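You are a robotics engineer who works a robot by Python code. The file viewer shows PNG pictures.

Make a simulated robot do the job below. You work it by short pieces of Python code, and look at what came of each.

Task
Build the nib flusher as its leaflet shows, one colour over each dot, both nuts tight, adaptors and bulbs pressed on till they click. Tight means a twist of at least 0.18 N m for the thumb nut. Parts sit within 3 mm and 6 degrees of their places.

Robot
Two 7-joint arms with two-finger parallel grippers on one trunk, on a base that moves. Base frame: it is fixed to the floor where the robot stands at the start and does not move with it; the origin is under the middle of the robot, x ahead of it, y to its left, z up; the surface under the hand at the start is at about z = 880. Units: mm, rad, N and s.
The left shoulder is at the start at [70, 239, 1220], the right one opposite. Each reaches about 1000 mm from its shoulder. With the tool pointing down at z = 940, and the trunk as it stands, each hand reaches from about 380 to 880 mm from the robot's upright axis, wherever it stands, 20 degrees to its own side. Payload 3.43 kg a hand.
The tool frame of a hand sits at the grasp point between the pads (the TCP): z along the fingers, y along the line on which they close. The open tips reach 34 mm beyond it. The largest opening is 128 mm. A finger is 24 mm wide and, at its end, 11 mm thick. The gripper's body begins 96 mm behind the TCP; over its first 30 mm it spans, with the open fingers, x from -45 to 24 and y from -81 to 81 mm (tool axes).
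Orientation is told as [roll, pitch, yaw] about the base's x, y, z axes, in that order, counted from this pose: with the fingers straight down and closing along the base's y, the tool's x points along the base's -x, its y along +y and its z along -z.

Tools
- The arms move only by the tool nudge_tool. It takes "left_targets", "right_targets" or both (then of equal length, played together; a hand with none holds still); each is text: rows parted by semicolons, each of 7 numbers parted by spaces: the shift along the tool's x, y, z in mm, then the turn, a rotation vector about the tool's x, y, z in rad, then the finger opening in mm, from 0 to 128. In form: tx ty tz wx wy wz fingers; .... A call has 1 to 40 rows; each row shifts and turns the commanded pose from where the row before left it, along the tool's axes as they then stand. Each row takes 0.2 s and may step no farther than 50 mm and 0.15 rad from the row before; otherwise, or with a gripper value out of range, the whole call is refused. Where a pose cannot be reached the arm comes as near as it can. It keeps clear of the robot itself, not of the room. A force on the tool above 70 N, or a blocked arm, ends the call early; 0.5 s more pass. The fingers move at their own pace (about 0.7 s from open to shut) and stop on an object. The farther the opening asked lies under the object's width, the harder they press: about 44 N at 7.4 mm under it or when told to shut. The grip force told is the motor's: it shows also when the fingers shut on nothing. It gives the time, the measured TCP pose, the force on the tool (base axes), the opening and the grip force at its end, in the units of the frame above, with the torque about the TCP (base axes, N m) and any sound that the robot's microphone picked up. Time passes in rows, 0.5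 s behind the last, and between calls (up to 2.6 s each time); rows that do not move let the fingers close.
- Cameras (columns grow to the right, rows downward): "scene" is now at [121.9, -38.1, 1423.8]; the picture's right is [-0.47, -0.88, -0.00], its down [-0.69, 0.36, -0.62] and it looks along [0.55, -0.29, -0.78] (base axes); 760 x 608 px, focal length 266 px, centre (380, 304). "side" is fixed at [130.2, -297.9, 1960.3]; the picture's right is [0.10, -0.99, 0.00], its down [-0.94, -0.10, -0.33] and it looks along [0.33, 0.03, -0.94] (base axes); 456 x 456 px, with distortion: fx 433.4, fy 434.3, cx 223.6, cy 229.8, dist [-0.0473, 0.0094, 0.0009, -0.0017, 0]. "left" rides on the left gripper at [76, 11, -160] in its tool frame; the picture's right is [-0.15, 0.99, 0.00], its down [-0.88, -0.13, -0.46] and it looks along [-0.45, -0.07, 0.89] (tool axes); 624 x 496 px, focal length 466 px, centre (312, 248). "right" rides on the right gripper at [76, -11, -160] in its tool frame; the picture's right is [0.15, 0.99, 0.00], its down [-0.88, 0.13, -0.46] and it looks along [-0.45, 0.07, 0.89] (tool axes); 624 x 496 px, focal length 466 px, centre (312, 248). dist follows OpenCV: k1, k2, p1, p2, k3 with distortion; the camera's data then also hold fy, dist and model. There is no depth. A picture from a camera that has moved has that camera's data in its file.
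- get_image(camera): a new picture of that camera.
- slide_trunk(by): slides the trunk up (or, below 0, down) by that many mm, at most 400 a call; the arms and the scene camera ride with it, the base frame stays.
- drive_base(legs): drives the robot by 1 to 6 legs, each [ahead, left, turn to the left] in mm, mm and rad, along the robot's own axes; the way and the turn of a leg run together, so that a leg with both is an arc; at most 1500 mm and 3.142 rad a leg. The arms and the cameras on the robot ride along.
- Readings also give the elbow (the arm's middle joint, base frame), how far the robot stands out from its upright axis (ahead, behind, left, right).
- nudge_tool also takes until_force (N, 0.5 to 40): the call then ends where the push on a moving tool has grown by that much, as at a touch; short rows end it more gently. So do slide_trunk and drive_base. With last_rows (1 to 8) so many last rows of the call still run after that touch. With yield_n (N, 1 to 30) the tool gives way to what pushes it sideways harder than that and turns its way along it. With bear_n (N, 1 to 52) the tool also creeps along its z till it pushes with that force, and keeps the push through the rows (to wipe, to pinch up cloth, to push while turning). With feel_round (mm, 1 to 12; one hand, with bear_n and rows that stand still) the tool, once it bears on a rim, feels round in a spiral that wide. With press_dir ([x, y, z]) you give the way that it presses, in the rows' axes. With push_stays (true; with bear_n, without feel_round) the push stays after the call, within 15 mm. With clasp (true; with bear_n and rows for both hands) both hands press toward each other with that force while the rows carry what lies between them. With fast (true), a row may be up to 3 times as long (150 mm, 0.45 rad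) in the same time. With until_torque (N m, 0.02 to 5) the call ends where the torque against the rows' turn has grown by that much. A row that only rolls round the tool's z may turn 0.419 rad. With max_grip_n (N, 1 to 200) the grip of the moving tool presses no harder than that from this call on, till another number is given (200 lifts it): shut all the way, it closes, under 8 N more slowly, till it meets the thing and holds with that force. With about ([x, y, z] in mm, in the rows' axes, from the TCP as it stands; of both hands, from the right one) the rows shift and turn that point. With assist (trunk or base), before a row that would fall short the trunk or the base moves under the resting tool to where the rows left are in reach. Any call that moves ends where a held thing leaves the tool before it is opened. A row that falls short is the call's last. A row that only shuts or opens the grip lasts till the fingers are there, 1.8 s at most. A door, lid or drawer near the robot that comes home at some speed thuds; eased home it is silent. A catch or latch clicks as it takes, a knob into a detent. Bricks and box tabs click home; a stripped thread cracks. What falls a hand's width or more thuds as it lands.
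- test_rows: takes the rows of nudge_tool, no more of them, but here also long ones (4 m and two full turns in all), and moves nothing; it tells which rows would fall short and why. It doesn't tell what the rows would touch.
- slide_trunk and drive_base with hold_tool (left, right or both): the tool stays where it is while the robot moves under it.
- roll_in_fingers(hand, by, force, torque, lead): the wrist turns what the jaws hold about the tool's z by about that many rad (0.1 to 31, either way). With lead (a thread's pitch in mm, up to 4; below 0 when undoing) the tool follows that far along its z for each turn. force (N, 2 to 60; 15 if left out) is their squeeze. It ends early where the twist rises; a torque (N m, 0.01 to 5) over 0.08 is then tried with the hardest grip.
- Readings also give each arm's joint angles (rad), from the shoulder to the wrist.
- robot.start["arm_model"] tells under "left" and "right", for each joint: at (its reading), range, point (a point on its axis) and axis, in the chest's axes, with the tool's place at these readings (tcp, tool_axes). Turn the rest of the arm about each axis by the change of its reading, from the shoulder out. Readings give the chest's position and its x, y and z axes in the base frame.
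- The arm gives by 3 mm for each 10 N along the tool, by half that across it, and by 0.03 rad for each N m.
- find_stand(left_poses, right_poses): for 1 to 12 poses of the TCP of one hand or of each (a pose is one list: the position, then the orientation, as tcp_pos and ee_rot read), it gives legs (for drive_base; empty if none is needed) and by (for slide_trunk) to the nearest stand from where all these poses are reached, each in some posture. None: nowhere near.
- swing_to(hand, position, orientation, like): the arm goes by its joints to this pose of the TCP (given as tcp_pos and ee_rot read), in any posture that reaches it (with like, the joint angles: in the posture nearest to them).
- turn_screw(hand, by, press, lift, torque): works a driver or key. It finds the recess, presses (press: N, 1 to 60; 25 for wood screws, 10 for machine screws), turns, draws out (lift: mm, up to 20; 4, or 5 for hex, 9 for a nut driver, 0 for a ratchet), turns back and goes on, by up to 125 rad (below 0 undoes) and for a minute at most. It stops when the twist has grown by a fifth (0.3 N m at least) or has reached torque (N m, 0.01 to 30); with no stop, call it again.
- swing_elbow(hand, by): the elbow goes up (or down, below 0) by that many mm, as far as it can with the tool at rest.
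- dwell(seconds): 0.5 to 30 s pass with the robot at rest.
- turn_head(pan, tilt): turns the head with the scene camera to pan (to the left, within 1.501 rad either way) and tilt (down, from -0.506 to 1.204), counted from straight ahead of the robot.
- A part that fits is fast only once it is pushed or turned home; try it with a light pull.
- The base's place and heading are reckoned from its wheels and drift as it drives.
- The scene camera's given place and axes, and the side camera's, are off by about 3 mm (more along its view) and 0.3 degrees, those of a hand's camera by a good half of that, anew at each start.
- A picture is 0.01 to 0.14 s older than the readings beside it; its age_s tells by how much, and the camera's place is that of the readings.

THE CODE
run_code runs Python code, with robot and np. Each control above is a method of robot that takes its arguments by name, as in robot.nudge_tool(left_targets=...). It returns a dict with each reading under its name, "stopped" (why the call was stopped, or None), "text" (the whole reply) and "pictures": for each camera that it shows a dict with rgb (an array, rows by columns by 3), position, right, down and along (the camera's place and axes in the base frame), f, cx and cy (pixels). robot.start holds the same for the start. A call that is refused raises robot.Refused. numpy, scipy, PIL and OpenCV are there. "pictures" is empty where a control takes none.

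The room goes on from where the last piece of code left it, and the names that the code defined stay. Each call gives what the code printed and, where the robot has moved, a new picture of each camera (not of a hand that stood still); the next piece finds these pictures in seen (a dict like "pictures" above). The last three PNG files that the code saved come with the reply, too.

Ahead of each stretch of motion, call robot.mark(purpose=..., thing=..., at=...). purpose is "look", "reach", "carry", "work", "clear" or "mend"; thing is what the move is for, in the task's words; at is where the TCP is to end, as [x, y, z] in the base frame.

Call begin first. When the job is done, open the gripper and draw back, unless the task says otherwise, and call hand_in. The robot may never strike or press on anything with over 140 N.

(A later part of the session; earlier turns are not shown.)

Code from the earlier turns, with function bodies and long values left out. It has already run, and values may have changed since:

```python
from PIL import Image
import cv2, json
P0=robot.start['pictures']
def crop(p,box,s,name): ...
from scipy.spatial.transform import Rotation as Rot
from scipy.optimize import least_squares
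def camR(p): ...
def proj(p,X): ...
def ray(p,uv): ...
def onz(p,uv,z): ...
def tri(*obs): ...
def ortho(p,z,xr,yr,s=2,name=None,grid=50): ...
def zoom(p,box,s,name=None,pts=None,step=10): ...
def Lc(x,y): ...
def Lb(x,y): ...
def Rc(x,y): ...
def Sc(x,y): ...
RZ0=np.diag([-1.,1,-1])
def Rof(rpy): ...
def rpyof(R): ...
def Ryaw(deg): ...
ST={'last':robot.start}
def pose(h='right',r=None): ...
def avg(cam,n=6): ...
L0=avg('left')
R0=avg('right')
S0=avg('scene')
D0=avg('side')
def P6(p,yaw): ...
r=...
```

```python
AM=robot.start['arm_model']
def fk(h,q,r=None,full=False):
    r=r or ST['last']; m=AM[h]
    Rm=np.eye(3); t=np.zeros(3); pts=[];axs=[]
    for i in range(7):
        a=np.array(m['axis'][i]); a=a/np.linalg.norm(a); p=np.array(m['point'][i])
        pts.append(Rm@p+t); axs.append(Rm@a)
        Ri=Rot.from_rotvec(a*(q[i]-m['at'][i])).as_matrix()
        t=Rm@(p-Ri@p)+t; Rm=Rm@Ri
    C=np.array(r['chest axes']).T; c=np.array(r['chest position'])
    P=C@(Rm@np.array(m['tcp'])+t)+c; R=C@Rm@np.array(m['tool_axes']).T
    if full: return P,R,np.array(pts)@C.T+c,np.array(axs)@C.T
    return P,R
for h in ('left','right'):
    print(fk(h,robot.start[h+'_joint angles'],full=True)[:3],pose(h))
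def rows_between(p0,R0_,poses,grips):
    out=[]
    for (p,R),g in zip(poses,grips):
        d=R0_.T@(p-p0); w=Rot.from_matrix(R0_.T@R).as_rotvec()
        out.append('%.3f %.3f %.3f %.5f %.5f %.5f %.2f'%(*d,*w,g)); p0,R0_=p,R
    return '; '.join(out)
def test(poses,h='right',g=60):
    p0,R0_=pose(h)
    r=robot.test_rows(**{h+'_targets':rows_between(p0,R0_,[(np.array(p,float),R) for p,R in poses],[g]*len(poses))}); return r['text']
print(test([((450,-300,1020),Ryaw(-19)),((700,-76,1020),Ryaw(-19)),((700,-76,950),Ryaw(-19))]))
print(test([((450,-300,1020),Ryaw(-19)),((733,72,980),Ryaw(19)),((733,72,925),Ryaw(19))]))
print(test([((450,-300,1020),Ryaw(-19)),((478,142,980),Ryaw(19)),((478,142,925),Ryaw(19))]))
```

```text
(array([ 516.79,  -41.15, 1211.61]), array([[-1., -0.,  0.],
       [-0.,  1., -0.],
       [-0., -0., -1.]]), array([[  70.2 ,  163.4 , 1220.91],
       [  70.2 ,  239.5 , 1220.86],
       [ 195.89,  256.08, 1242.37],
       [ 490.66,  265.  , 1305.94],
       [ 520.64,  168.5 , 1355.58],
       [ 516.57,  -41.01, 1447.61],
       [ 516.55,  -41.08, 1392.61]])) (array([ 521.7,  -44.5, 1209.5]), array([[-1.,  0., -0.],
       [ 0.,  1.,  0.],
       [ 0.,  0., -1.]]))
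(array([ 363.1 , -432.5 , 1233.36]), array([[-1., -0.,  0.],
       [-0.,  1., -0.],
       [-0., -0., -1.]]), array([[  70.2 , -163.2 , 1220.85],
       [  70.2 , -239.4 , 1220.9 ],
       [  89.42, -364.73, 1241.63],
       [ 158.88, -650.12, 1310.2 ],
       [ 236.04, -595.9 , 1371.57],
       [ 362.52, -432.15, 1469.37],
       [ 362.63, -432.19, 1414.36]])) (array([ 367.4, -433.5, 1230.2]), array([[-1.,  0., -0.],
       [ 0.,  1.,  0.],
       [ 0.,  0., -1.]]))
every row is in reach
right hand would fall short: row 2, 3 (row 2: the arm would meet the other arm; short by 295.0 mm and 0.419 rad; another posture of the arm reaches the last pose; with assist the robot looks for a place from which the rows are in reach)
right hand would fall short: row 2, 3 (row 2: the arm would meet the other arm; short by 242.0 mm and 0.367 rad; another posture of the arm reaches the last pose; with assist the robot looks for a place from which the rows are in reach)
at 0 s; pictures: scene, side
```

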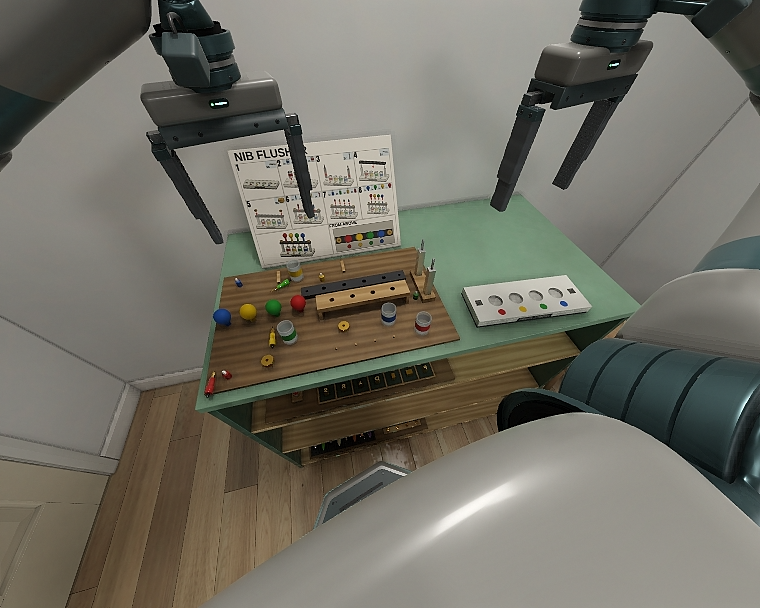

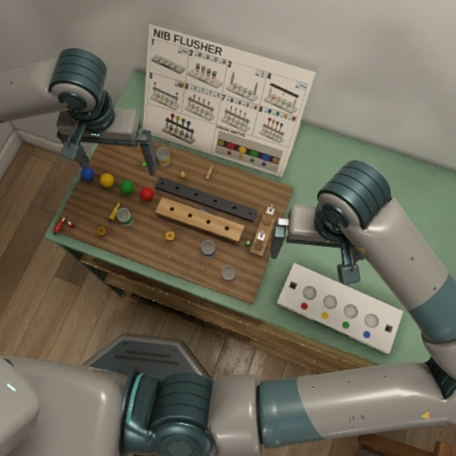

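```python
for uv in [(200,380),(140,392),(125,440),(108,475),(90,540),(60,600)]: print(uv,onz(S0,uv,0))
for uv in [(226,234),(195,410),(520,194),(640,305)]: print(uv,onz(S0,uv,880))
zoom(S0,(450,260,610,340),8,'a.png'); zoom(D0,(270,255,410,360),8,'b.png')
print(test([((400,430,1200),Ryaw(20))],h='left'))
```

```text
(200, 380) [1112.04  572.42    0.  ]
(140, 392) [1190.26  865.79    0.  ]
(125, 440) [953.98 923.25   0.  ]
(108, 475) [822.71 982.52   0.  ]
(90, 540) [ 596.25 1025.24    0.  ]
(60, 600) [ 451.21 1099.79    0.  ]
(226, 234) [1001.35   72.06  880.  ]
(195, 410) [437.83 209.68 880.  ]
(520, 194) [ 733.2  -973.75  880.  ]
(640, 305) [ 186.38 -835.55  880.  ]
every row is in reach
at 0 s; pictures: scene, side, a.png, b.png
```

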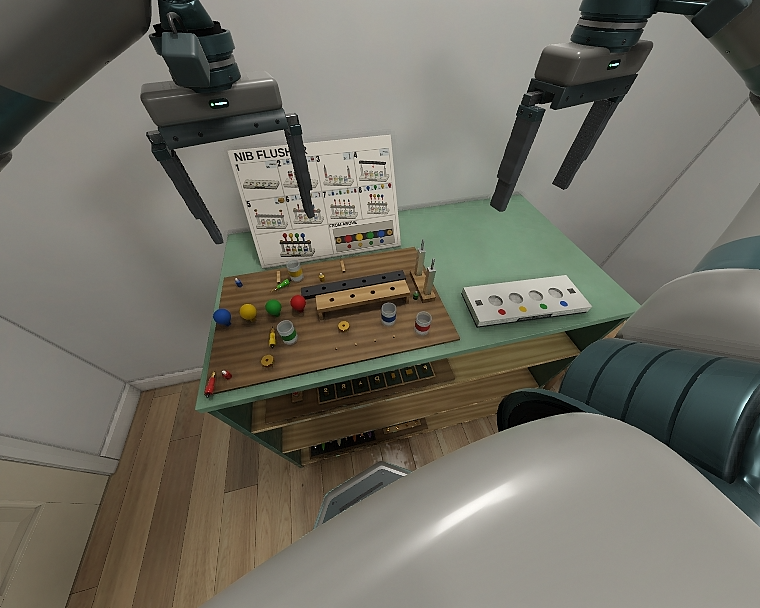

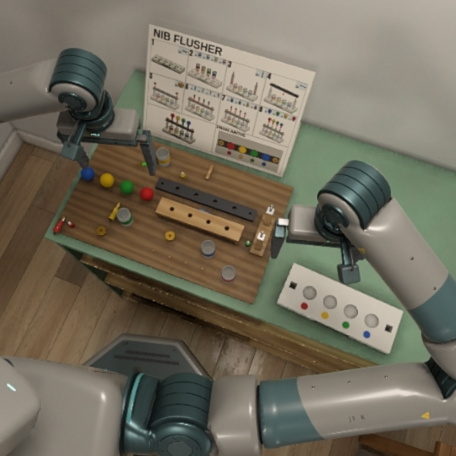

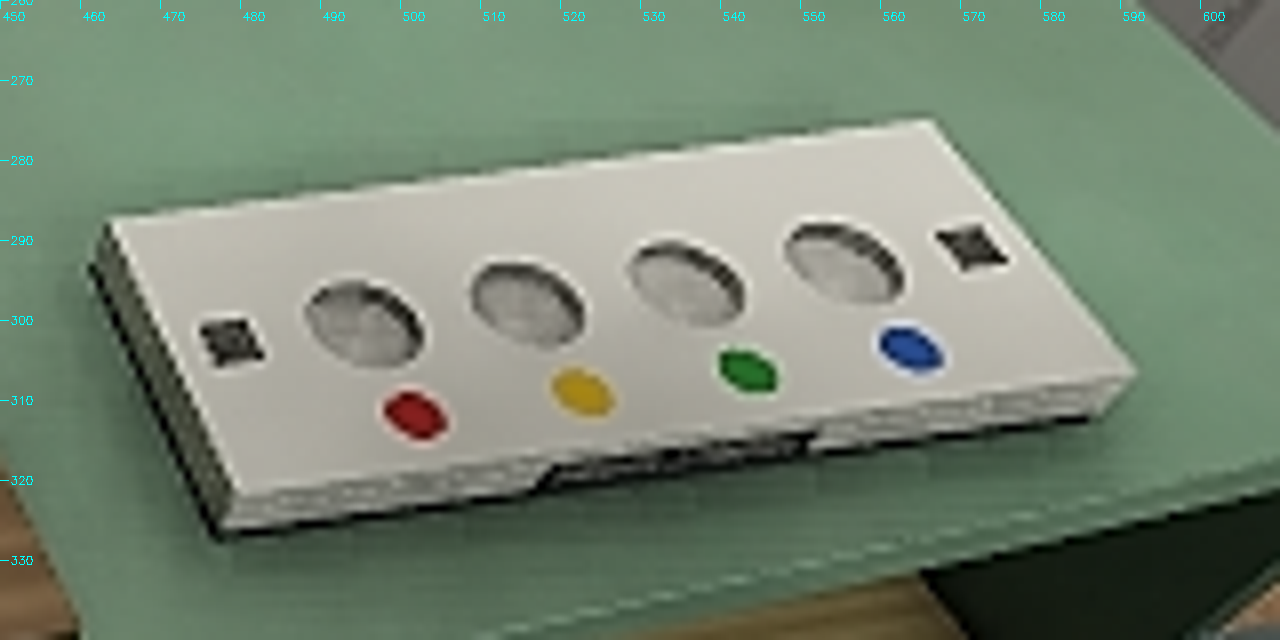

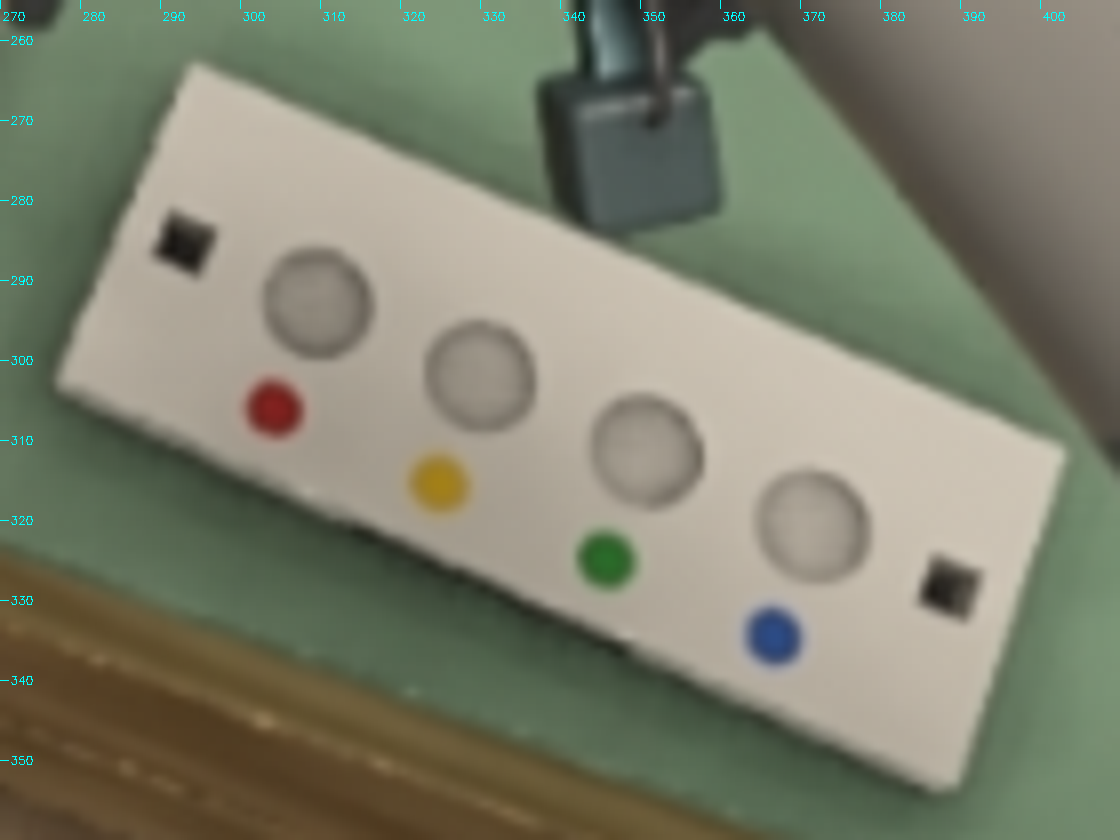

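```python
p,R=pose('right')
pts=[p+R@np.array([x,y,z]) for x in(-12,12) for y in(-64.1,64.1) for z in(34,20,0,-20,-40)]
pts+=[p+R@np.array([12,y,34]) for y in(-75.1,75.1)]
zoom(R0,(0,130,220,360),5,'a.png',pts); zoom(R0,(420,180,624,410),5,'b.png',pts)
zoom(S0,(470,0,680,220),5,'c.png',pts)
```

```text
at 0 s; pictures: a.png, b.png, c.png
```

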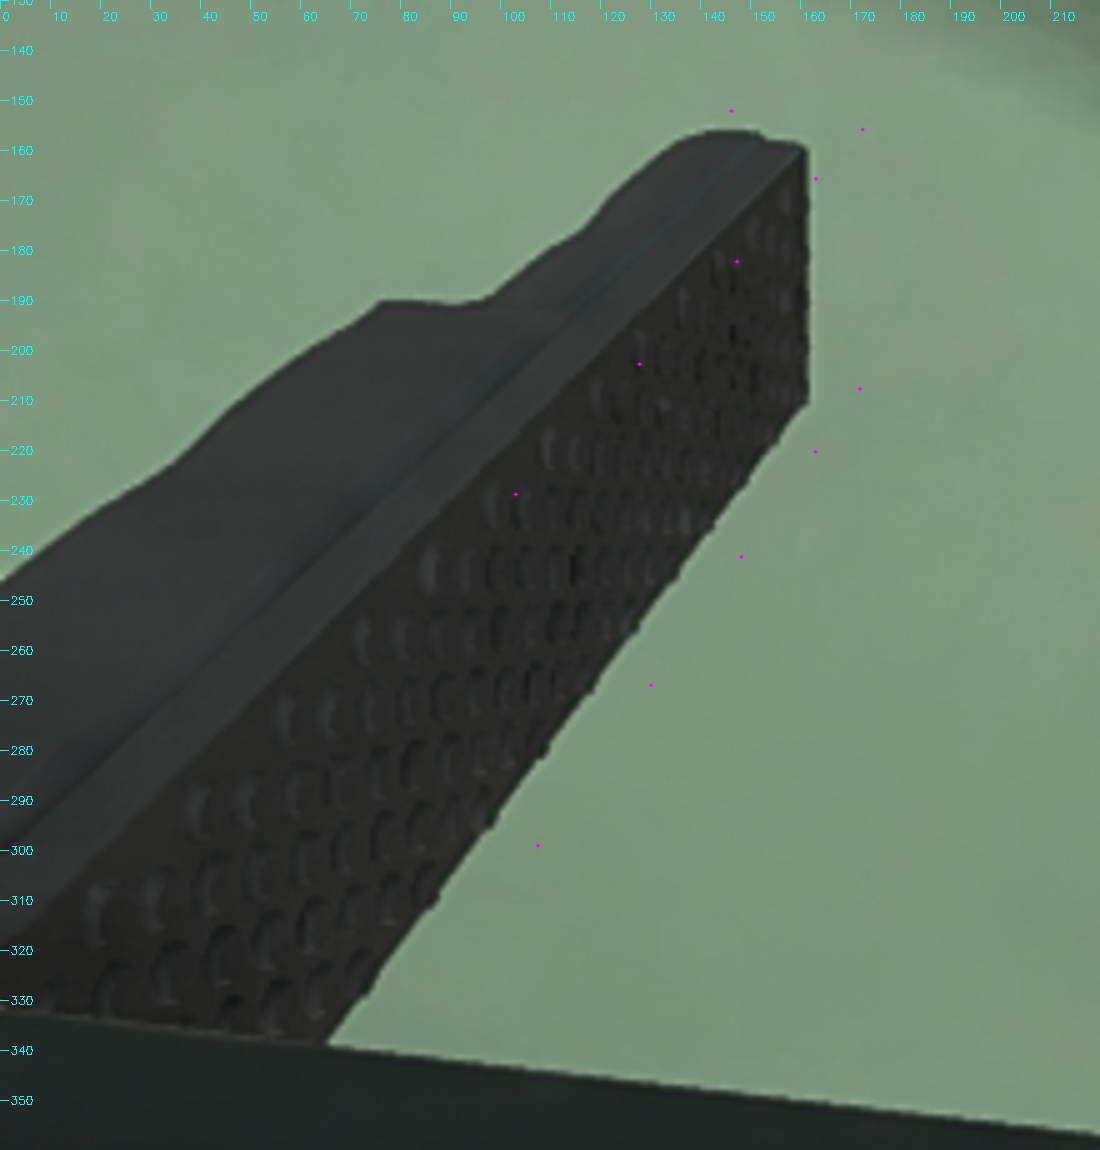

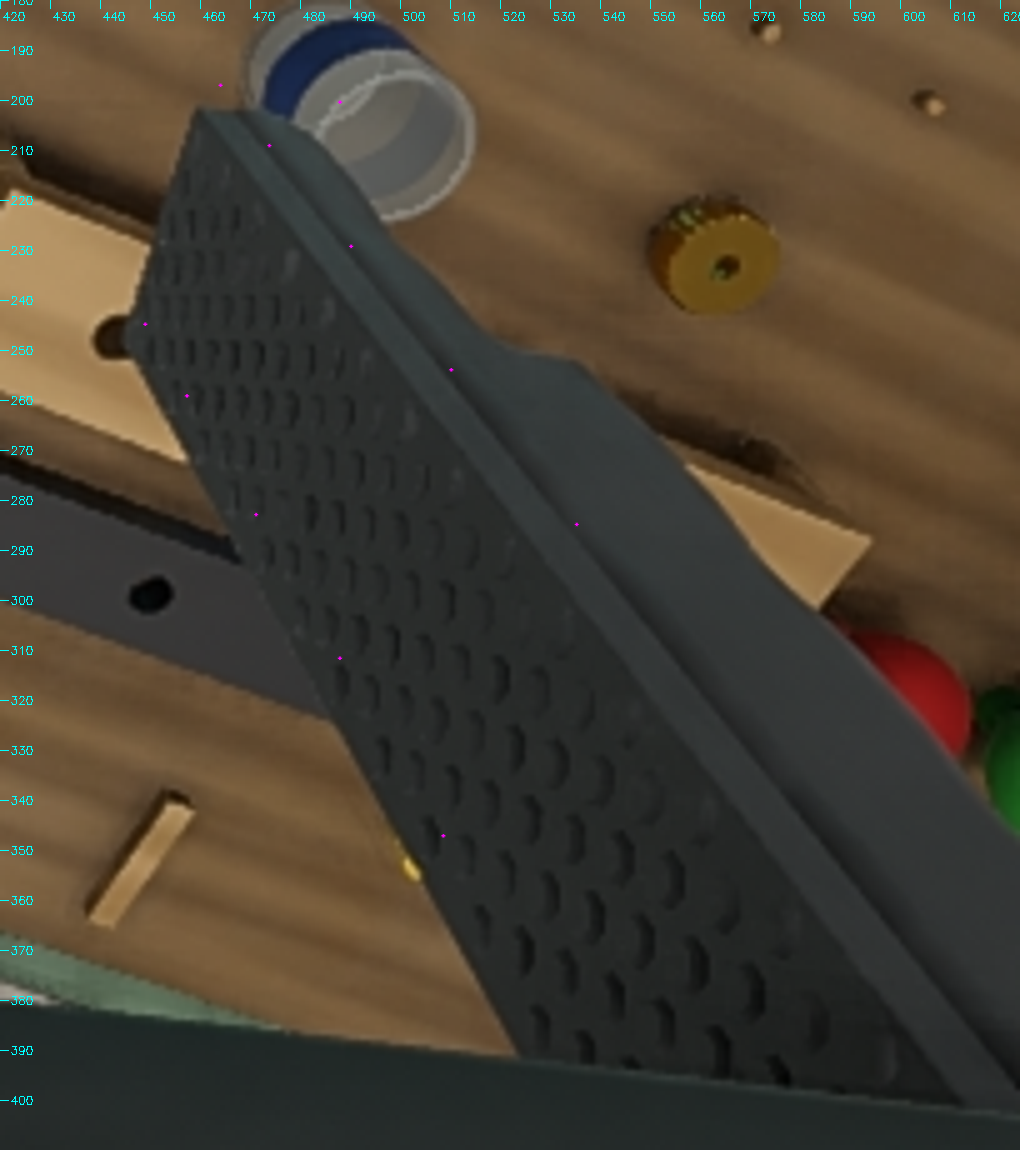

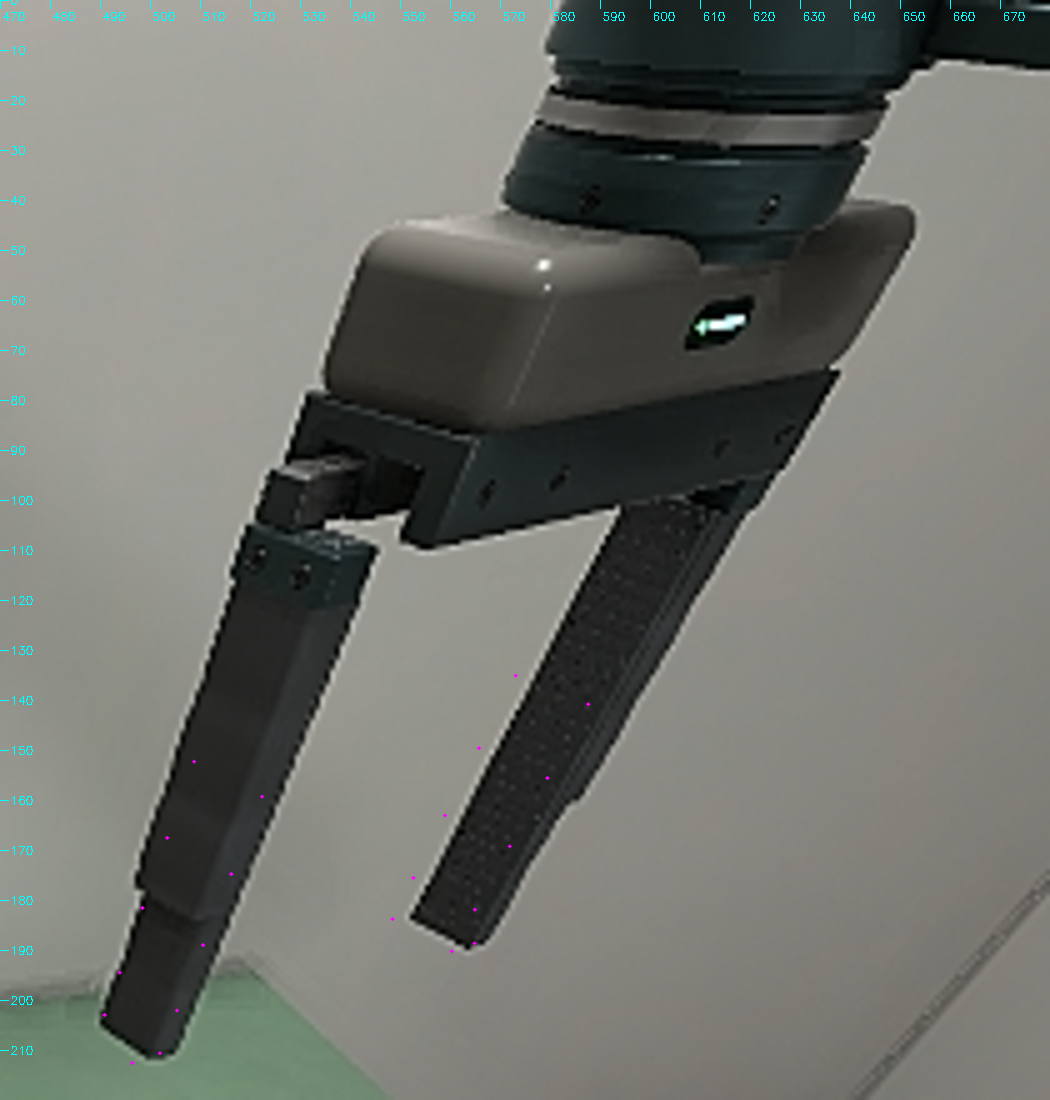

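```python
from scipy.spatial.transform import Slerp
LOG=[]; PICS={}
GR={'left':128.,'right':128.}
def path(p0,R0_,g0,wps,vmax=45.,wmax=0.13,acc=16.,blend=40.,n=None):
    # wps: list of (pos,R,grip); rounded corners, eased at both ends
    Ps=[np.array(p0,float)]+[np.array(w[0],float) for w in wps]; Rs=[R0_]+[w[1] for w in wps]; Gs=[g0]+[w[2] for w in wps]
    K=len(Ps)-1
    dl=[np.linalg.norm(Ps[i+1]-Ps[i]) for i in range(K)]
    t=np.linspace(0,K,400*K+1)
    P=np.stack([np.interp(t,np.arange(K+1),[p[k] for p in Ps]) for k in range(3)],1)
    for i in range(1,K):
        b=min(blend,0.5*dl[i-1],0.5*dl[i])
        if b<1e-3: continue
        t0=i-b/dl[i-1]; t1=i+b/dl[i]
        A=Ps[i]+(Ps[i-1]-Ps[i])*b/dl[i-1]; B=Ps[i]+(Ps[i+1]-Ps[i])*b/dl[i]
        m=(t>=t0)&(t<=t1); s=np.where(t[m]<i,0.5*(t[m]-t0)/(i-t0),0.5+0.5*(t[m]-i)/(t1-i))[:,None]
        P[m]=(1-s)**2*A+2*s*(1-s)*Ps[i]+s**2*B
    sl=Slerp(np.arange(K+1),Rot.from_matrix(np.array(Rs))); Q=sl(t)
    dp=np.linalg.norm(np.diff(P,axis=0),axis=1); dw=(Q[:-1].inv()*Q[1:]).magnitude()
    ds=np.maximum(dp,dw*vmax/wmax)+1e-9; s=np.r_[0,np.cumsum(ds)]; S=s[-1]
    v=np.full(len(s),vmax); v=np.minimum(v,np.sqrt(2*acc*s+4)); v=np.minimum(v,np.sqrt(2*acc*0.7*(S-s)+2))
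    T=np.r_[0,np.cumsum(ds/(0.5*(v[1:]+v[:-1])))]
    N=n or max(1,int(np.ceil(T[-1])))
    tt=np.clip(np.interp(np.linspace(0,T[-1],N+1)[1:],T,t),0,K); tt[-1]=K
    Pn=np.stack([np.interp(tt,t,P[:,k]) for k in range(3)],1); Rn=sl(tt).as_matrix()
    Gn=[Gs[min(K,int(np.ceil(x-1e-9)))] for x in tt]
    return list(zip(Pn,Rn)),Gn
def show(r,h='right'):
    print('t',r['clock'],'stop',r['stopped'],'| p',r[h+'_tcp_pos'],'rpy',np.degrees(r[h+'_ee_rot']).round(2),'F',r[h+'_contact_force'],'T',r[h+'_torque'],'gap',r[h+'_finger_gap'],'gf',r[h+'_finger_force'],'q',r[h+'_joint angles'])
    extra=[l for l in r['text'].split('\n') if not any(l.startswith(k) for k in('left_','right_','clock','trunk travel','robot x','stands out','chest','head pan'))]
    if extra: print('   ',' | '.join(extra))
def rec(r,h='right'):
    ST['last']=r; LOG.append({k:v for k,v in r.items() if k!='pictures'}); show(r,h); return r
def snap(name,h='right',n=4):
    p=avg(h,n); p['tcp'],p['Rt']=pose(h); p['gap']=ST['last'][h+'_finger_gap']; p['q']=ST['last'][h+'_joint angles']; PICS[name]=p
    print(name,'cam in tool',(p['position']-p['tcp'])@p['Rt'])
    return p
R0['tcp'],R0['Rt']=pose('right'); R0['gap']=128.2; PICS['R0']=R0
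L0['tcp'],L0['Rt']=pose('left')
CMD={h:pose(h) for h in('left','right')}
pl,gl=path(*CMD['left'],128,[((400,450,1200),Ryaw(20),128)])
pr,gr=path(*CMD['right'],128,[((385,-290,1060),Ryaw(-19),56),((385,-286,1010),Ryaw(-19),56)],n=len(pl))
print(len(pl))
rl=rows_between(*CMD['left'],pl,gl); rr=rows_between(*CMD['right'],pr,gr)
t=robot.test_rows(left_targets=rl,right_targets=rr)['text']; print(t)
if 'every row' in t:
    robot.mark(purpose='reach',thing='red cup',at=[385,-286,1010])
    r=rec(robot.nudge_tool(left_targets=rl,right_targets=rr)); print(r['text'])
    CMD['left']=pl[-1]; CMD['right']=pr[-1]; GR['right']=56
    snap('c1a')
```

```text
15
every row is in reach
t 4.3 stop None | p [382.5, -285.9, 1009.3] rpy [  0.     0.11 -18.68] F [0.5, 0.3, -0.4] T [-0.01, 0.02, -0.02] gap 56.2 gf 0.0 q [1.976, 1.093, -1.953, 2.503, -1.478, 1.412, -1.445]
    left joints allow a turn about the tool's z of: [4.189, -1.745] | right joints allow a turn about the tool's z of: [4.363, -1.571]
clock: 4.3
left_tcp_pos: [397.8, 451.5, 1200.0]
left_ee_rot: [-0.008, 0.002, 0.349]
left_contact_force: [-0.7, 0.0, 0.2]
left_torque: [0.04, -0.05, 0.06]
left_finger_gap: 128.2
left_finger_force: 0.0
left_joint angles: [2.047, 1.37, -1.44, 2.101, 1.99, -2.018, 1.185]
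left_elbow: [169.8, 651.8, 1279.5]
right_tcp_pos: [382.5, -285.9, 1009.3]
right_ee_rot: [0.0, 0.002, -0.326]
right_contact_force: [0.5, 0.3, -0.4]
right_torque: [-0.01, 0.02, -0.02]
right_finger_gap: 56.2
right_finger_force: 0.0
right_joint angles: [1.976, 1.093, -1.953, 2.503, -1.478, 1.412, -1.445]
right_elbow: [282.9, -602.9, 1299.4]
left joints allow a turn about the tool's z of: [4.189, -1.745]
right joints allow a turn about the tool's z of: [4.363, -1.571]
trunk travel left (down, up): [-700.0, 240.0]
robot x, y, heading: [-4.1, -0.2, 0.003]
stands out: [455.0, 299.0, 728.0, 680.0]
chest position: [2.8, 0.7, 1219.9]
chest axes: [[1.0, 0.0, -0.0026], [0.0, 1.0, -0.0004], [0.0026, 0.0004, 1.0]]
head pan, tilt: [-0.485, 0.895]
c1a cam in tool [  75.47  -11.58 -161.75]
at 4 s; pictures: scene, right, left, side
```

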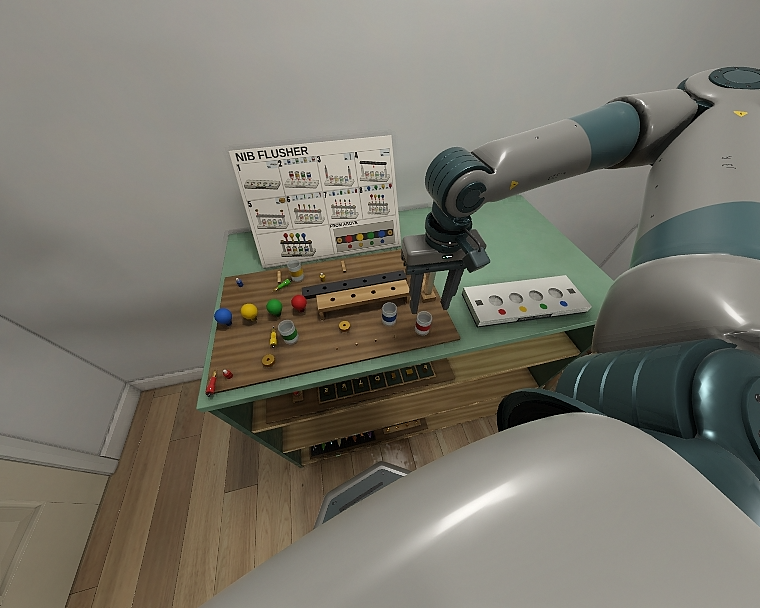

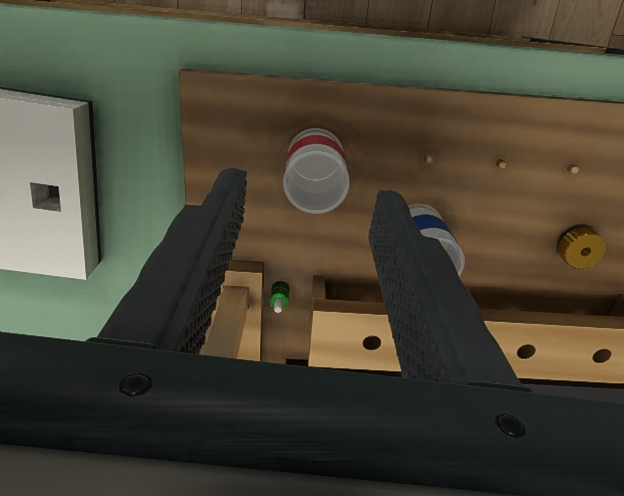

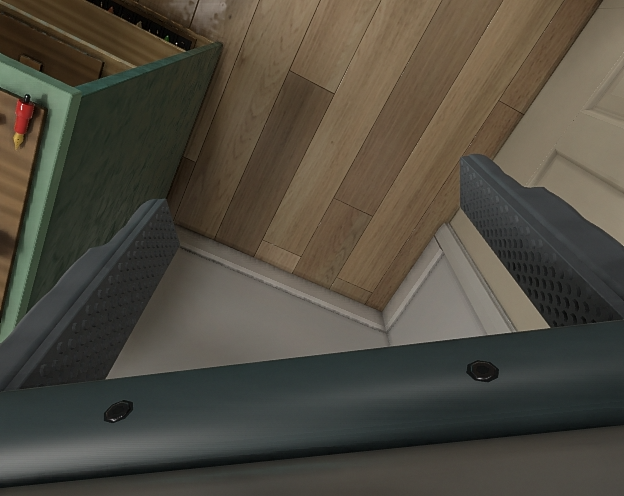

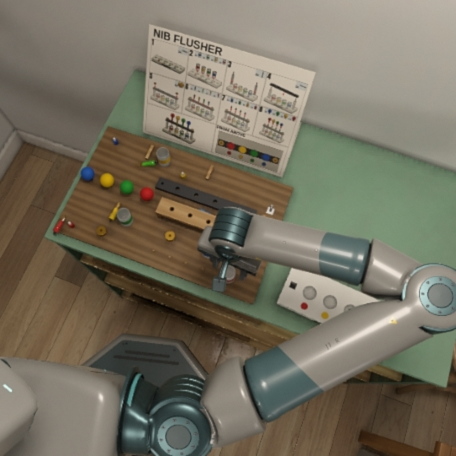

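```python
A=PICS['c1a']
for p in (R0,A): print(np.round(camR(p)@p['Rt'],4).ravel().tolist())
zoom(A,(260,110,380,230),8,'a.png'); zoom(A,(0,80,120,290),5,'b.png'); zoom(A,(200,150,480,330),4,'c.png')
```

```text
[0.1455, 0.9894, -0.0003, -0.8804, 0.1293, -0.4562, -0.4513, 0.0667, 0.8899]
[0.1438, 0.9896, 0.0003, -0.8805, 0.1281, -0.4564, -0.4517, 0.0654, 0.8898]
at 4 s; pictures: a.png, b.png, c.png
```

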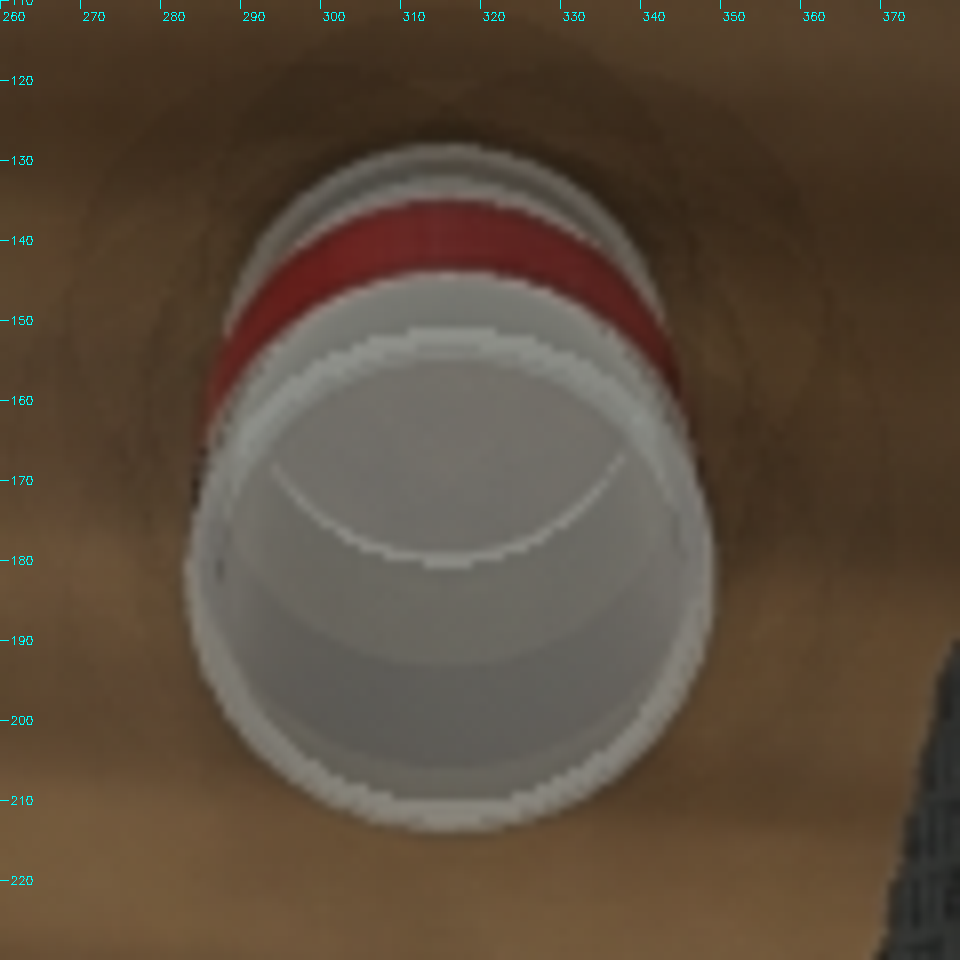

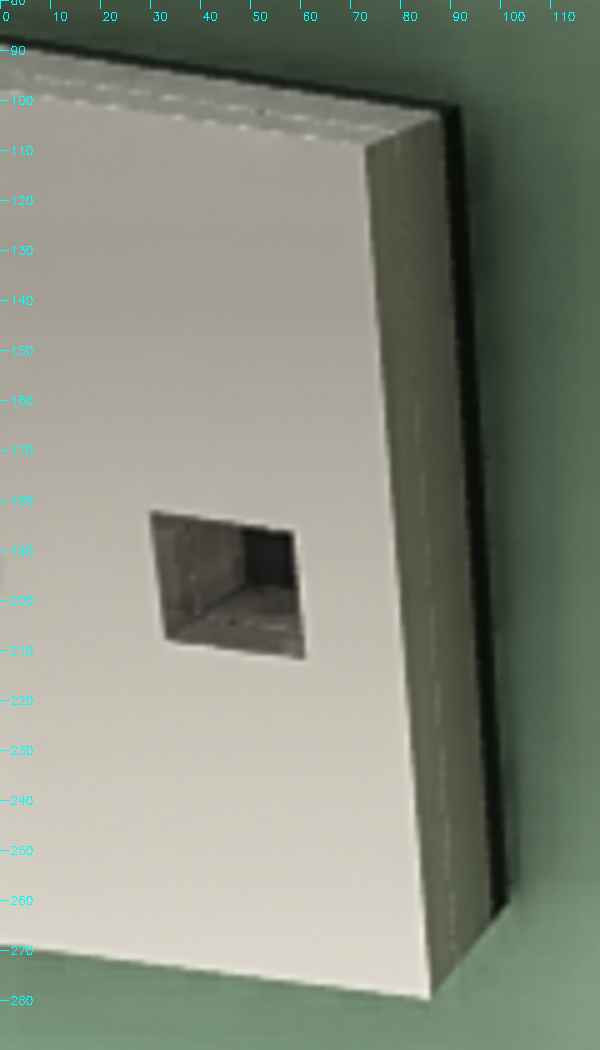

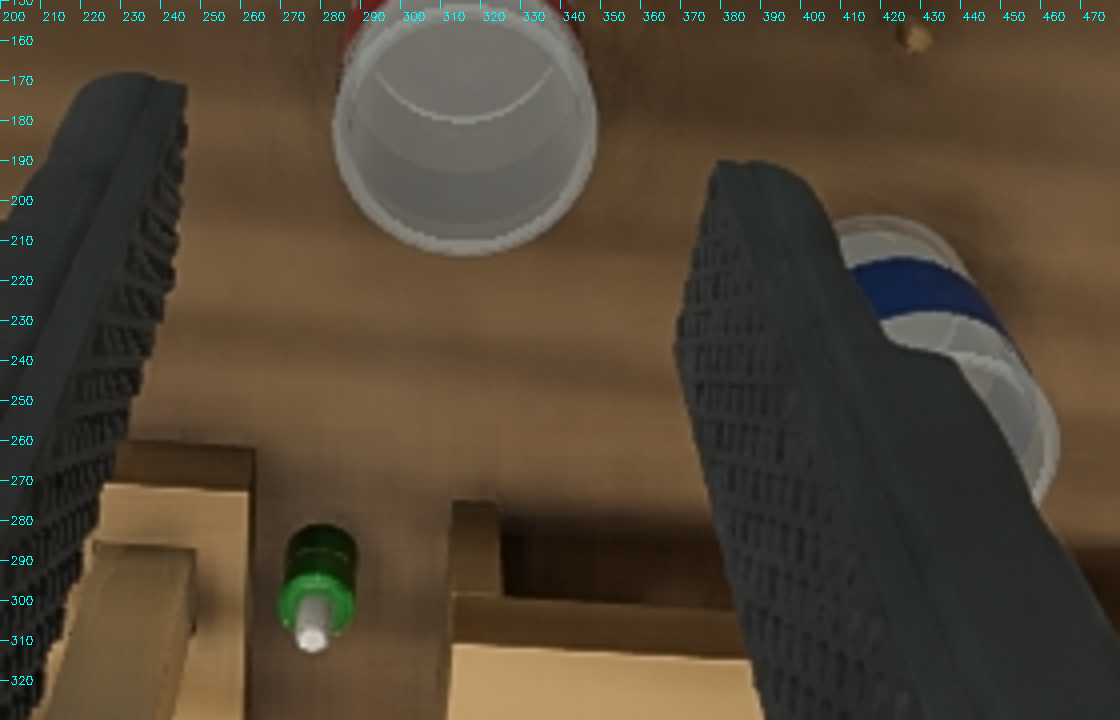

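```python
for n,a,b in [('s1',(30,182),(296,93.3)),('s2',(58.8,186.2),(310.3,101)),('s3',(61,211.8),(303.3,116)),('s4',(33,207.6),(289,108.3)),('bc1',(73,109.3),(344,62.3)),('bc2',(86.2,279.8),(293,161.3)),('gad',(278,309.6),Rc(382,617)),('nut',(585.5,251),Rc(1061,693)),('board',(180,70),Rc(399,6)),('cup',(316,182),Rc(643,335)),('rack',(313,311),Rc(491,632))]:
    print(n,tri((A,a),(R0,b)))
def rim_edges(p,P3,N3=None,search=3.,pol=0,ch=None,step=0.25):
    pass
IMC={}
def sample(img,uv):
    return cv2.remap(img,(uv[...,0]-0.5).astype(np.float32),(uv[...,1]-0.5).astype(np.float32),cv2.INTER_CUBIC,borderMode=cv2.BORDER_REPLICATE)
def edges(p,uv,nrm,search=3.,pol=0,w=None,minmag=4.):
    # sub-pixel edge along the normals; pol>0: gets brighter along the normal
    img=cv2.GaussianBlur(np.asarray(p['rgb']).astype(np.float32),(0,0),0.6)
    s=np.arange(-search-0.5,search+0.51,0.25)
    V=sample(img,uv[:,None,:]+s[None,:,None]*nrm[:,None,:])
    G=(V[:,4:]-V[:,:-4]); sc=s[2:-2]
    if w is not None: M=G@np.array(w,float)
    elif pol: M=pol*G.mean(-1)
    else: M=np.linalg.norm(G,axis=-1)/np.sqrt(3)
    i=M.argmax(1); ok=(i>0)&(i<M.shape[1]-1); i=np.clip(i,1,M.shape[1]-2); k=np.arange(len(i))
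    a,b,c=M[k,i-1],M[k,i],M[k,i+1]; d=np.clip(0.5*(a-c)/np.minimum(a-2*b+c,-1e-6),-1,1)
    off=sc[i]+d*0.25; H,W=img.shape[:2]
    ok&=(b>minmag)&(uv[:,0]>2)&(uv[:,0]<W-2)&(uv[:,1]>2)&(uv[:,1]<H-2)
    return off,ok,b
def circ(c,r,a0=0,a1=360,n=48,R=np.eye(3)):
    t=np.radians(np.linspace(a0,a1,n,endpoint=(a1-a0)<360))
    P=np.array(c,float)+r*(np.stack([np.cos(t),np.sin(t),0*t],1)@R.T); T=np.stack([-np.sin(t),np.cos(t),0*t],1)@R.T
    return P,T
def seg(a,b,n=10,m=0.1):
    a=np.array(a,float);b=np.array(b,float);t=np.linspace(m,1-m,n)[:,None]
    return a+t*(b-a),np.tile((b-a)/np.linalg.norm(b-a),(n,1))
def fit(model,x0,searches=(5,3,2,1.5),prior=None,verbose=True,fs=0.4,minmag=4.):
    # model(x) -> list of (picture,(P,T),polarity)
    x=np.array(x0,float)
    for sr in searches:
        obs=[]
        for p,(P,T),pol in model(x):
            uv=proj(p,P); t=proj(p,P+0.05*T)-uv; t/=np.linalg.norm(t,axis=1)[:,None]+1e-12; nr=np.stack([t[:,1],-t[:,0]],1)
            off,ok,mag=edges(p,uv,nr,sr,pol if np.isscalar(pol) else 0,None if np.isscalar(pol) else pol,minmag)
            if p.get('mask') is not None:
                ii=np.clip(uv.astype(int),0,[p['mask'].shape[1]-1,p['mask'].shape[0]-1]); ok&=p['mask'][ii[:,1],ii[:,0]]
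            obs.append((uv+off[:,None]*nr,nr,ok))
        def res(x):
            rr=[((proj(p,P)-e)*nr).sum(1)[ok] for (p,(P,T),pol),(e,nr,ok) in zip(model(x),obs)]
            if prior is not None: rr.append(prior(x))
            return np.concatenate(rr)
        so=least_squares(res,x,loss='cauchy',f_scale=fs*max(1,sr/2),x_scale=1.0); x=so.x
    rr=res(x); J=so.jac
    try: sd=np.sqrt(np.diag(np.linalg.inv(J.T@J)))*max(0.15,1.48*np.median(np.abs(rr)))
    except: sd=None
    if verbose: print('fit',np.round(x,2),'n',len(rr),'mad',np.round(np.median(np.abs(rr)),3),'sd',None if sd is None else np.round(sd,2))
    ST['obs']=obs
    return x
def allpts(model,x,p): return np.concatenate([P for q,(P,T),pol in model(x) if q is p])
def mcup(x): return [(p,circ(x[:3],x[3]),0) for p in (A,R0)]
x=fit(mcup,[385,-286,934,17],searches=(3,2,1.5))
zoom(A,(260,110,380,230),8,'a.png',allpts(mcup,x,A));zoom(R0,(420,105,500,185),10,'b.png',allpts(mcup,x,R0))
```

```text
s1 (array([ 366.26, -451.5 ,  910.63]), [[0.3, 0.6], [0.0, -0.4]])
s2 (array([ 371.76, -436.42,  909.95]), [[0.2, 0.4], [0.0, -0.3]])
s3 (array([ 387.06, -441.35,  910.98]), [[0.2, 0.5], [-0.0, -0.3]])
s4 (array([ 381.49, -456.57,  911.24]), [[0.3, 0.6], [-0.0, -0.4]])
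bc1 (array([ 331.44, -409.54,  910.91]), [[0.1, 0.2], [0.0, -0.1]])
bc2 (array([ 435.21, -445.72,  910.42]), [[0.3, 0.5], [-0.0, -0.3]])
gad (array([ 476.44, -326.42,  916.62]), [[0.2, 0.3], [-0.1, -0.2]])
nut (array([ 476.74, -123.03,  902.84]), [[0.4, 0.2], [-0.2, -0.1]])
board (array([ 324.18, -352.41,  888.24]), [[0.2, 0.6], [0.1, -0.4]])
cup (array([ 386.34, -285.31,  938.31]), [[-0.3, -0.7], [0.0, 0.4]])
rack (array([ 469.13, -301.6 ,  935.22]), [[0.4, 0.5], [-0.1, -0.3]])
fit [ 385.73 -284.86  931.64   17.28] n 73 mad 0.255 sd [0.15 0.07 0.4  0.05]
at 4 s; pictures: a.png, b.png
```

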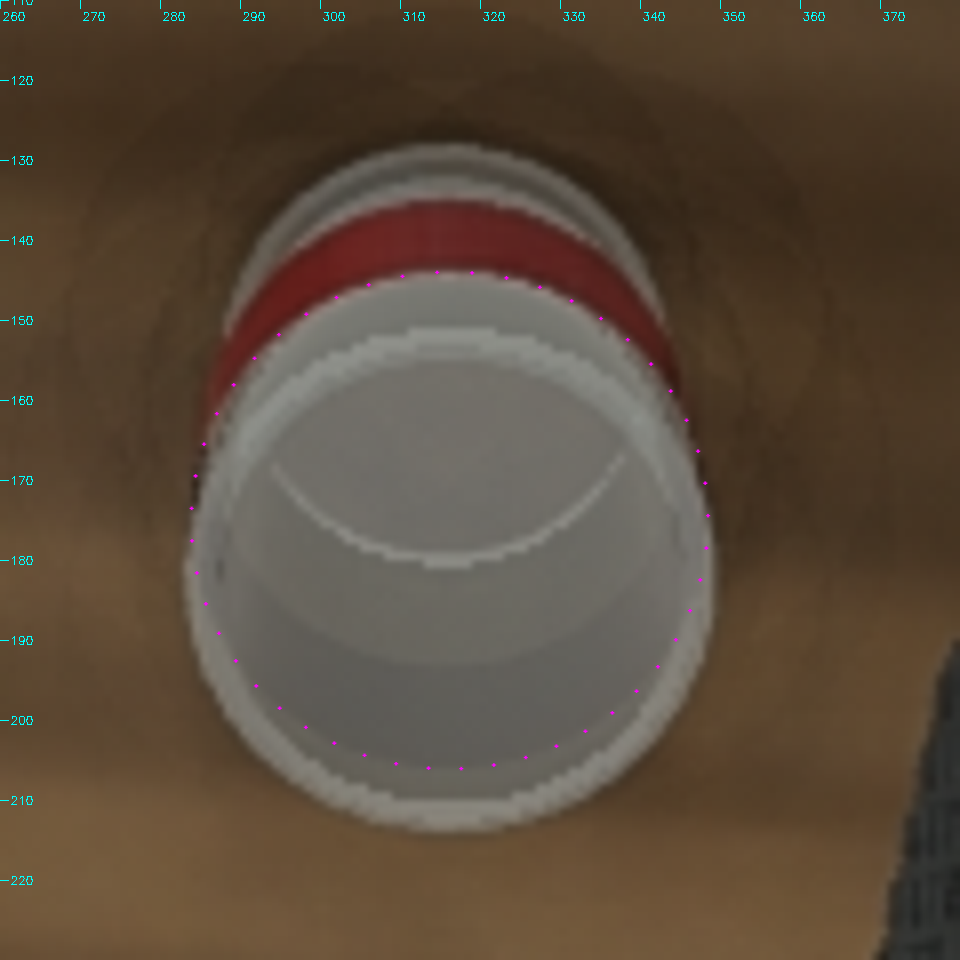

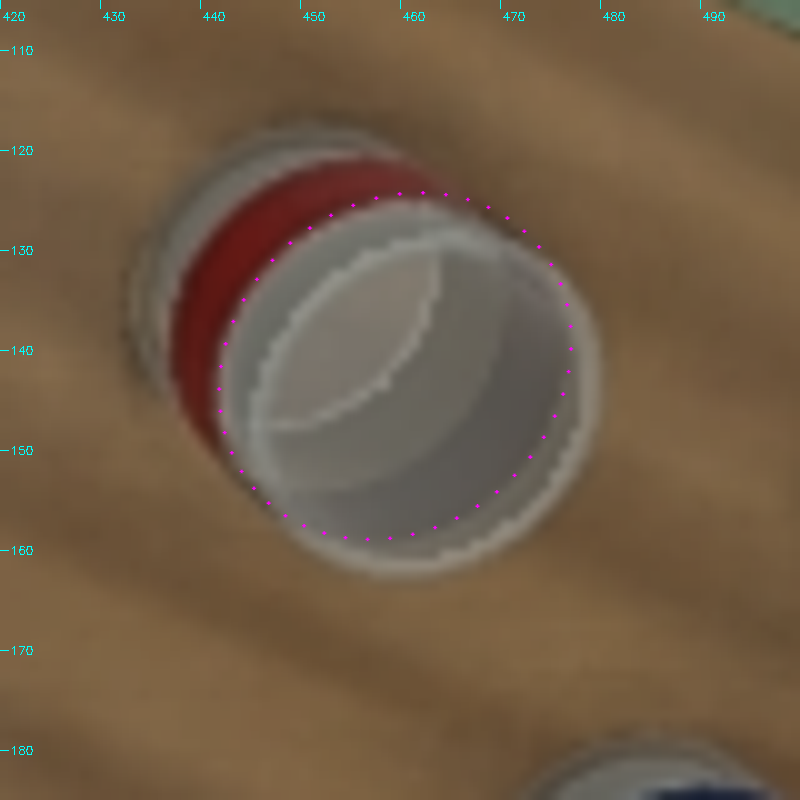

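```python
Rn=camR(R0)@R0['Rt']+camR(A)@A['Rt']; U,_,Vt=np.linalg.svd(Rn); Rn=U@Vt
FO=[(128.2,12,-1,(161.5,159.5)),(128.2,12,1,(459.3,201.8)),(128.2,-12,-1,(161.7,210.5)),(128.2,-12,1,(446,247.5)),(56.2,12,-1,(246.3,171.3)),(56.2,12,1,(379.3,190.2)),(56.2,-12,1,(368.6,236))]
def mkcam(pos,Rc,p):
    q=dict(p); q['position']=np.array(pos); q['right'],q['down'],q['along']=Rc; return q
def fres(x):
    c=mkcam(np.array([76,-11,-160])+x[:3],Rot.from_rotvec(np.radians(x[3:6])).as_matrix()@Rn,A)
    r=[(proj(c,[np.sign(xx)*(12+x[8]),s*(g/2+x[6]),34+x[7]])-uv)/0.4 for g,xx,s,uv in FO]
    return np.r_[np.concatenate(r),x[:3]/1.2,x[3:6]/0.17,x[6]/2,x[7]/0.7,x[8]/1]
so=least_squares(fres,np.zeros(9)); print(so.x,so.fun[:14]*0.4)
HE={'c':np.array([76,-11,-160])+so.x[:3],'R':Rot.from_rotvec(np.radians(so.x[3:6])).as_matrix()@Rn}
def tcam(p): return mkcam(p['tcp']+p['Rt']@HE['c'],HE['R']@p['Rt'].T,p)
At,R0t=tcam(A),tcam(R0)
for n,a,b in [('s1',(30,182),(296,93.3)),('s3',(61,211.8),(303.3,116)),('bc1',(73,109.3),(344,62.3)),('bc2',(86.2,279.8),(293,161.3)),('board',(180,70),Rc(399,6)),('cup',(316,182),(462.2,145.2))]:
    print(n,tri((At,a),(R0t,b)))
for z in (934,936,938): print(onz(At,(316,182),z),onz(At,(283,182),z)-onz(At,(349.2,182),z))
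```

```text
[ 0.4   0.84  1.38 -0.08  0.02 -0.04  0.89 -0.47 -0.53] [-0.05  0.31  0.18 -0.55 -0.16 -0.82 -0.72 -0.34  0.25  0.35  0.15 -0.08  0.37  1.08]
s1 (array([ 364.95, -448.45,  909.15]), [[0.2, 0.4], [0.0, -0.3]])
s3 (array([ 385.66, -438.34,  909.52]), [[0.2, 0.4], [-0.0, -0.3]])
bc1 (array([ 330.23, -406.5 ,  910.03]), [[-0.1, -0.2], [-0.0, 0.1]])
bc2 (array([ 433.72, -442.82,  908.67]), [[0.3, 0.6], [-0.1, -0.4]])
board (array([ 322.97, -349.65,  888.41]), [[0.1, 0.3], [0.0, -0.2]])
cup (array([ 384.23, -282.88,  942.14]), [[0.5, 1.1], [-0.1, -0.7]])
[ 386.35 -283.48  934.  ] [ -6.29 -34.25   0.  ]
[ 385.67 -283.37  936.  ] [ -6.24 -33.96   0.  ]
[ 384.99 -283.27  938.  ] [ -6.19 -33.67   0.  ]
at 4 s; pictures: none, as the robot has not moved
```

```python
def go(wps,h='right',hold=0,g_end=None,check=True,pk={},**kw):
    ps,gs=path(*CMD[h],GR[h],wps,**pk)
    if g_end is not None: ps=ps+[ps[-1]]; gs=gs+[g_end]
    ps=ps+[ps[-1]]*hold; gs=gs+[gs[-1]]*hold
    r=None
    for i in range(0,len(ps),40):
        rows=rows_between(*CMD[h],ps[i:i+40],gs[i:i+40])
        if check:
            t=robot.test_rows(**{h+'_targets':rows})['text']
            if 'every row is in reach' not in t: raise RuntimeError(t)
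        r=rec(robot.nudge_tool(**{h+'_targets':rows},**kw),h)
        GR[h]=gs[i:i+40][-1]
        if r['stopped']: CMD[h]=(pose(h)[0],CMD[h][1] if kw.get('until_force') else pose(h)[1]); break
        CMD[h]=ps[i:i+40][-1]
    return r
def grip(g,h='right',**kw):
    r=rec(robot.nudge_tool(**{h+'_targets':'0 0 0 0 0 0 %.2f'%g},**kw),h); GR[h]=g; return r
def C(h='right'): return CMD[h][0].copy()
def V(*a): return np.array(a,float)
Y19=Ryaw(-19)
tg=C()+V(2.5,2.6,-59)
robot.mark(purpose='reach',thing='red cup',at=tg.tolist())
go([(C()+V(2.5,2.6,-25),Y19,50),(tg,Y19,50)],g_end=0,max_grip_n=20)
B=snap('c1b')
```

```text
t 6.7 stop None | p [386.2, -282.5, 953.3] rpy [ -0.11  -0.17 -18.85] F [0.1, -0.1, 0.2] T [-0.02, 0.0, -0.04] gap 33.2 gf 16.6 q [1.848, 1.065, -2.023, 2.494, -1.662, 1.34, -1.401]
    right joints allow a turn about the tool's z of: [4.363, -1.571]
c1b cam in tool [  74.92  -11.9  -159.7 ]
at 7 s; pictures: scene, right, side
```

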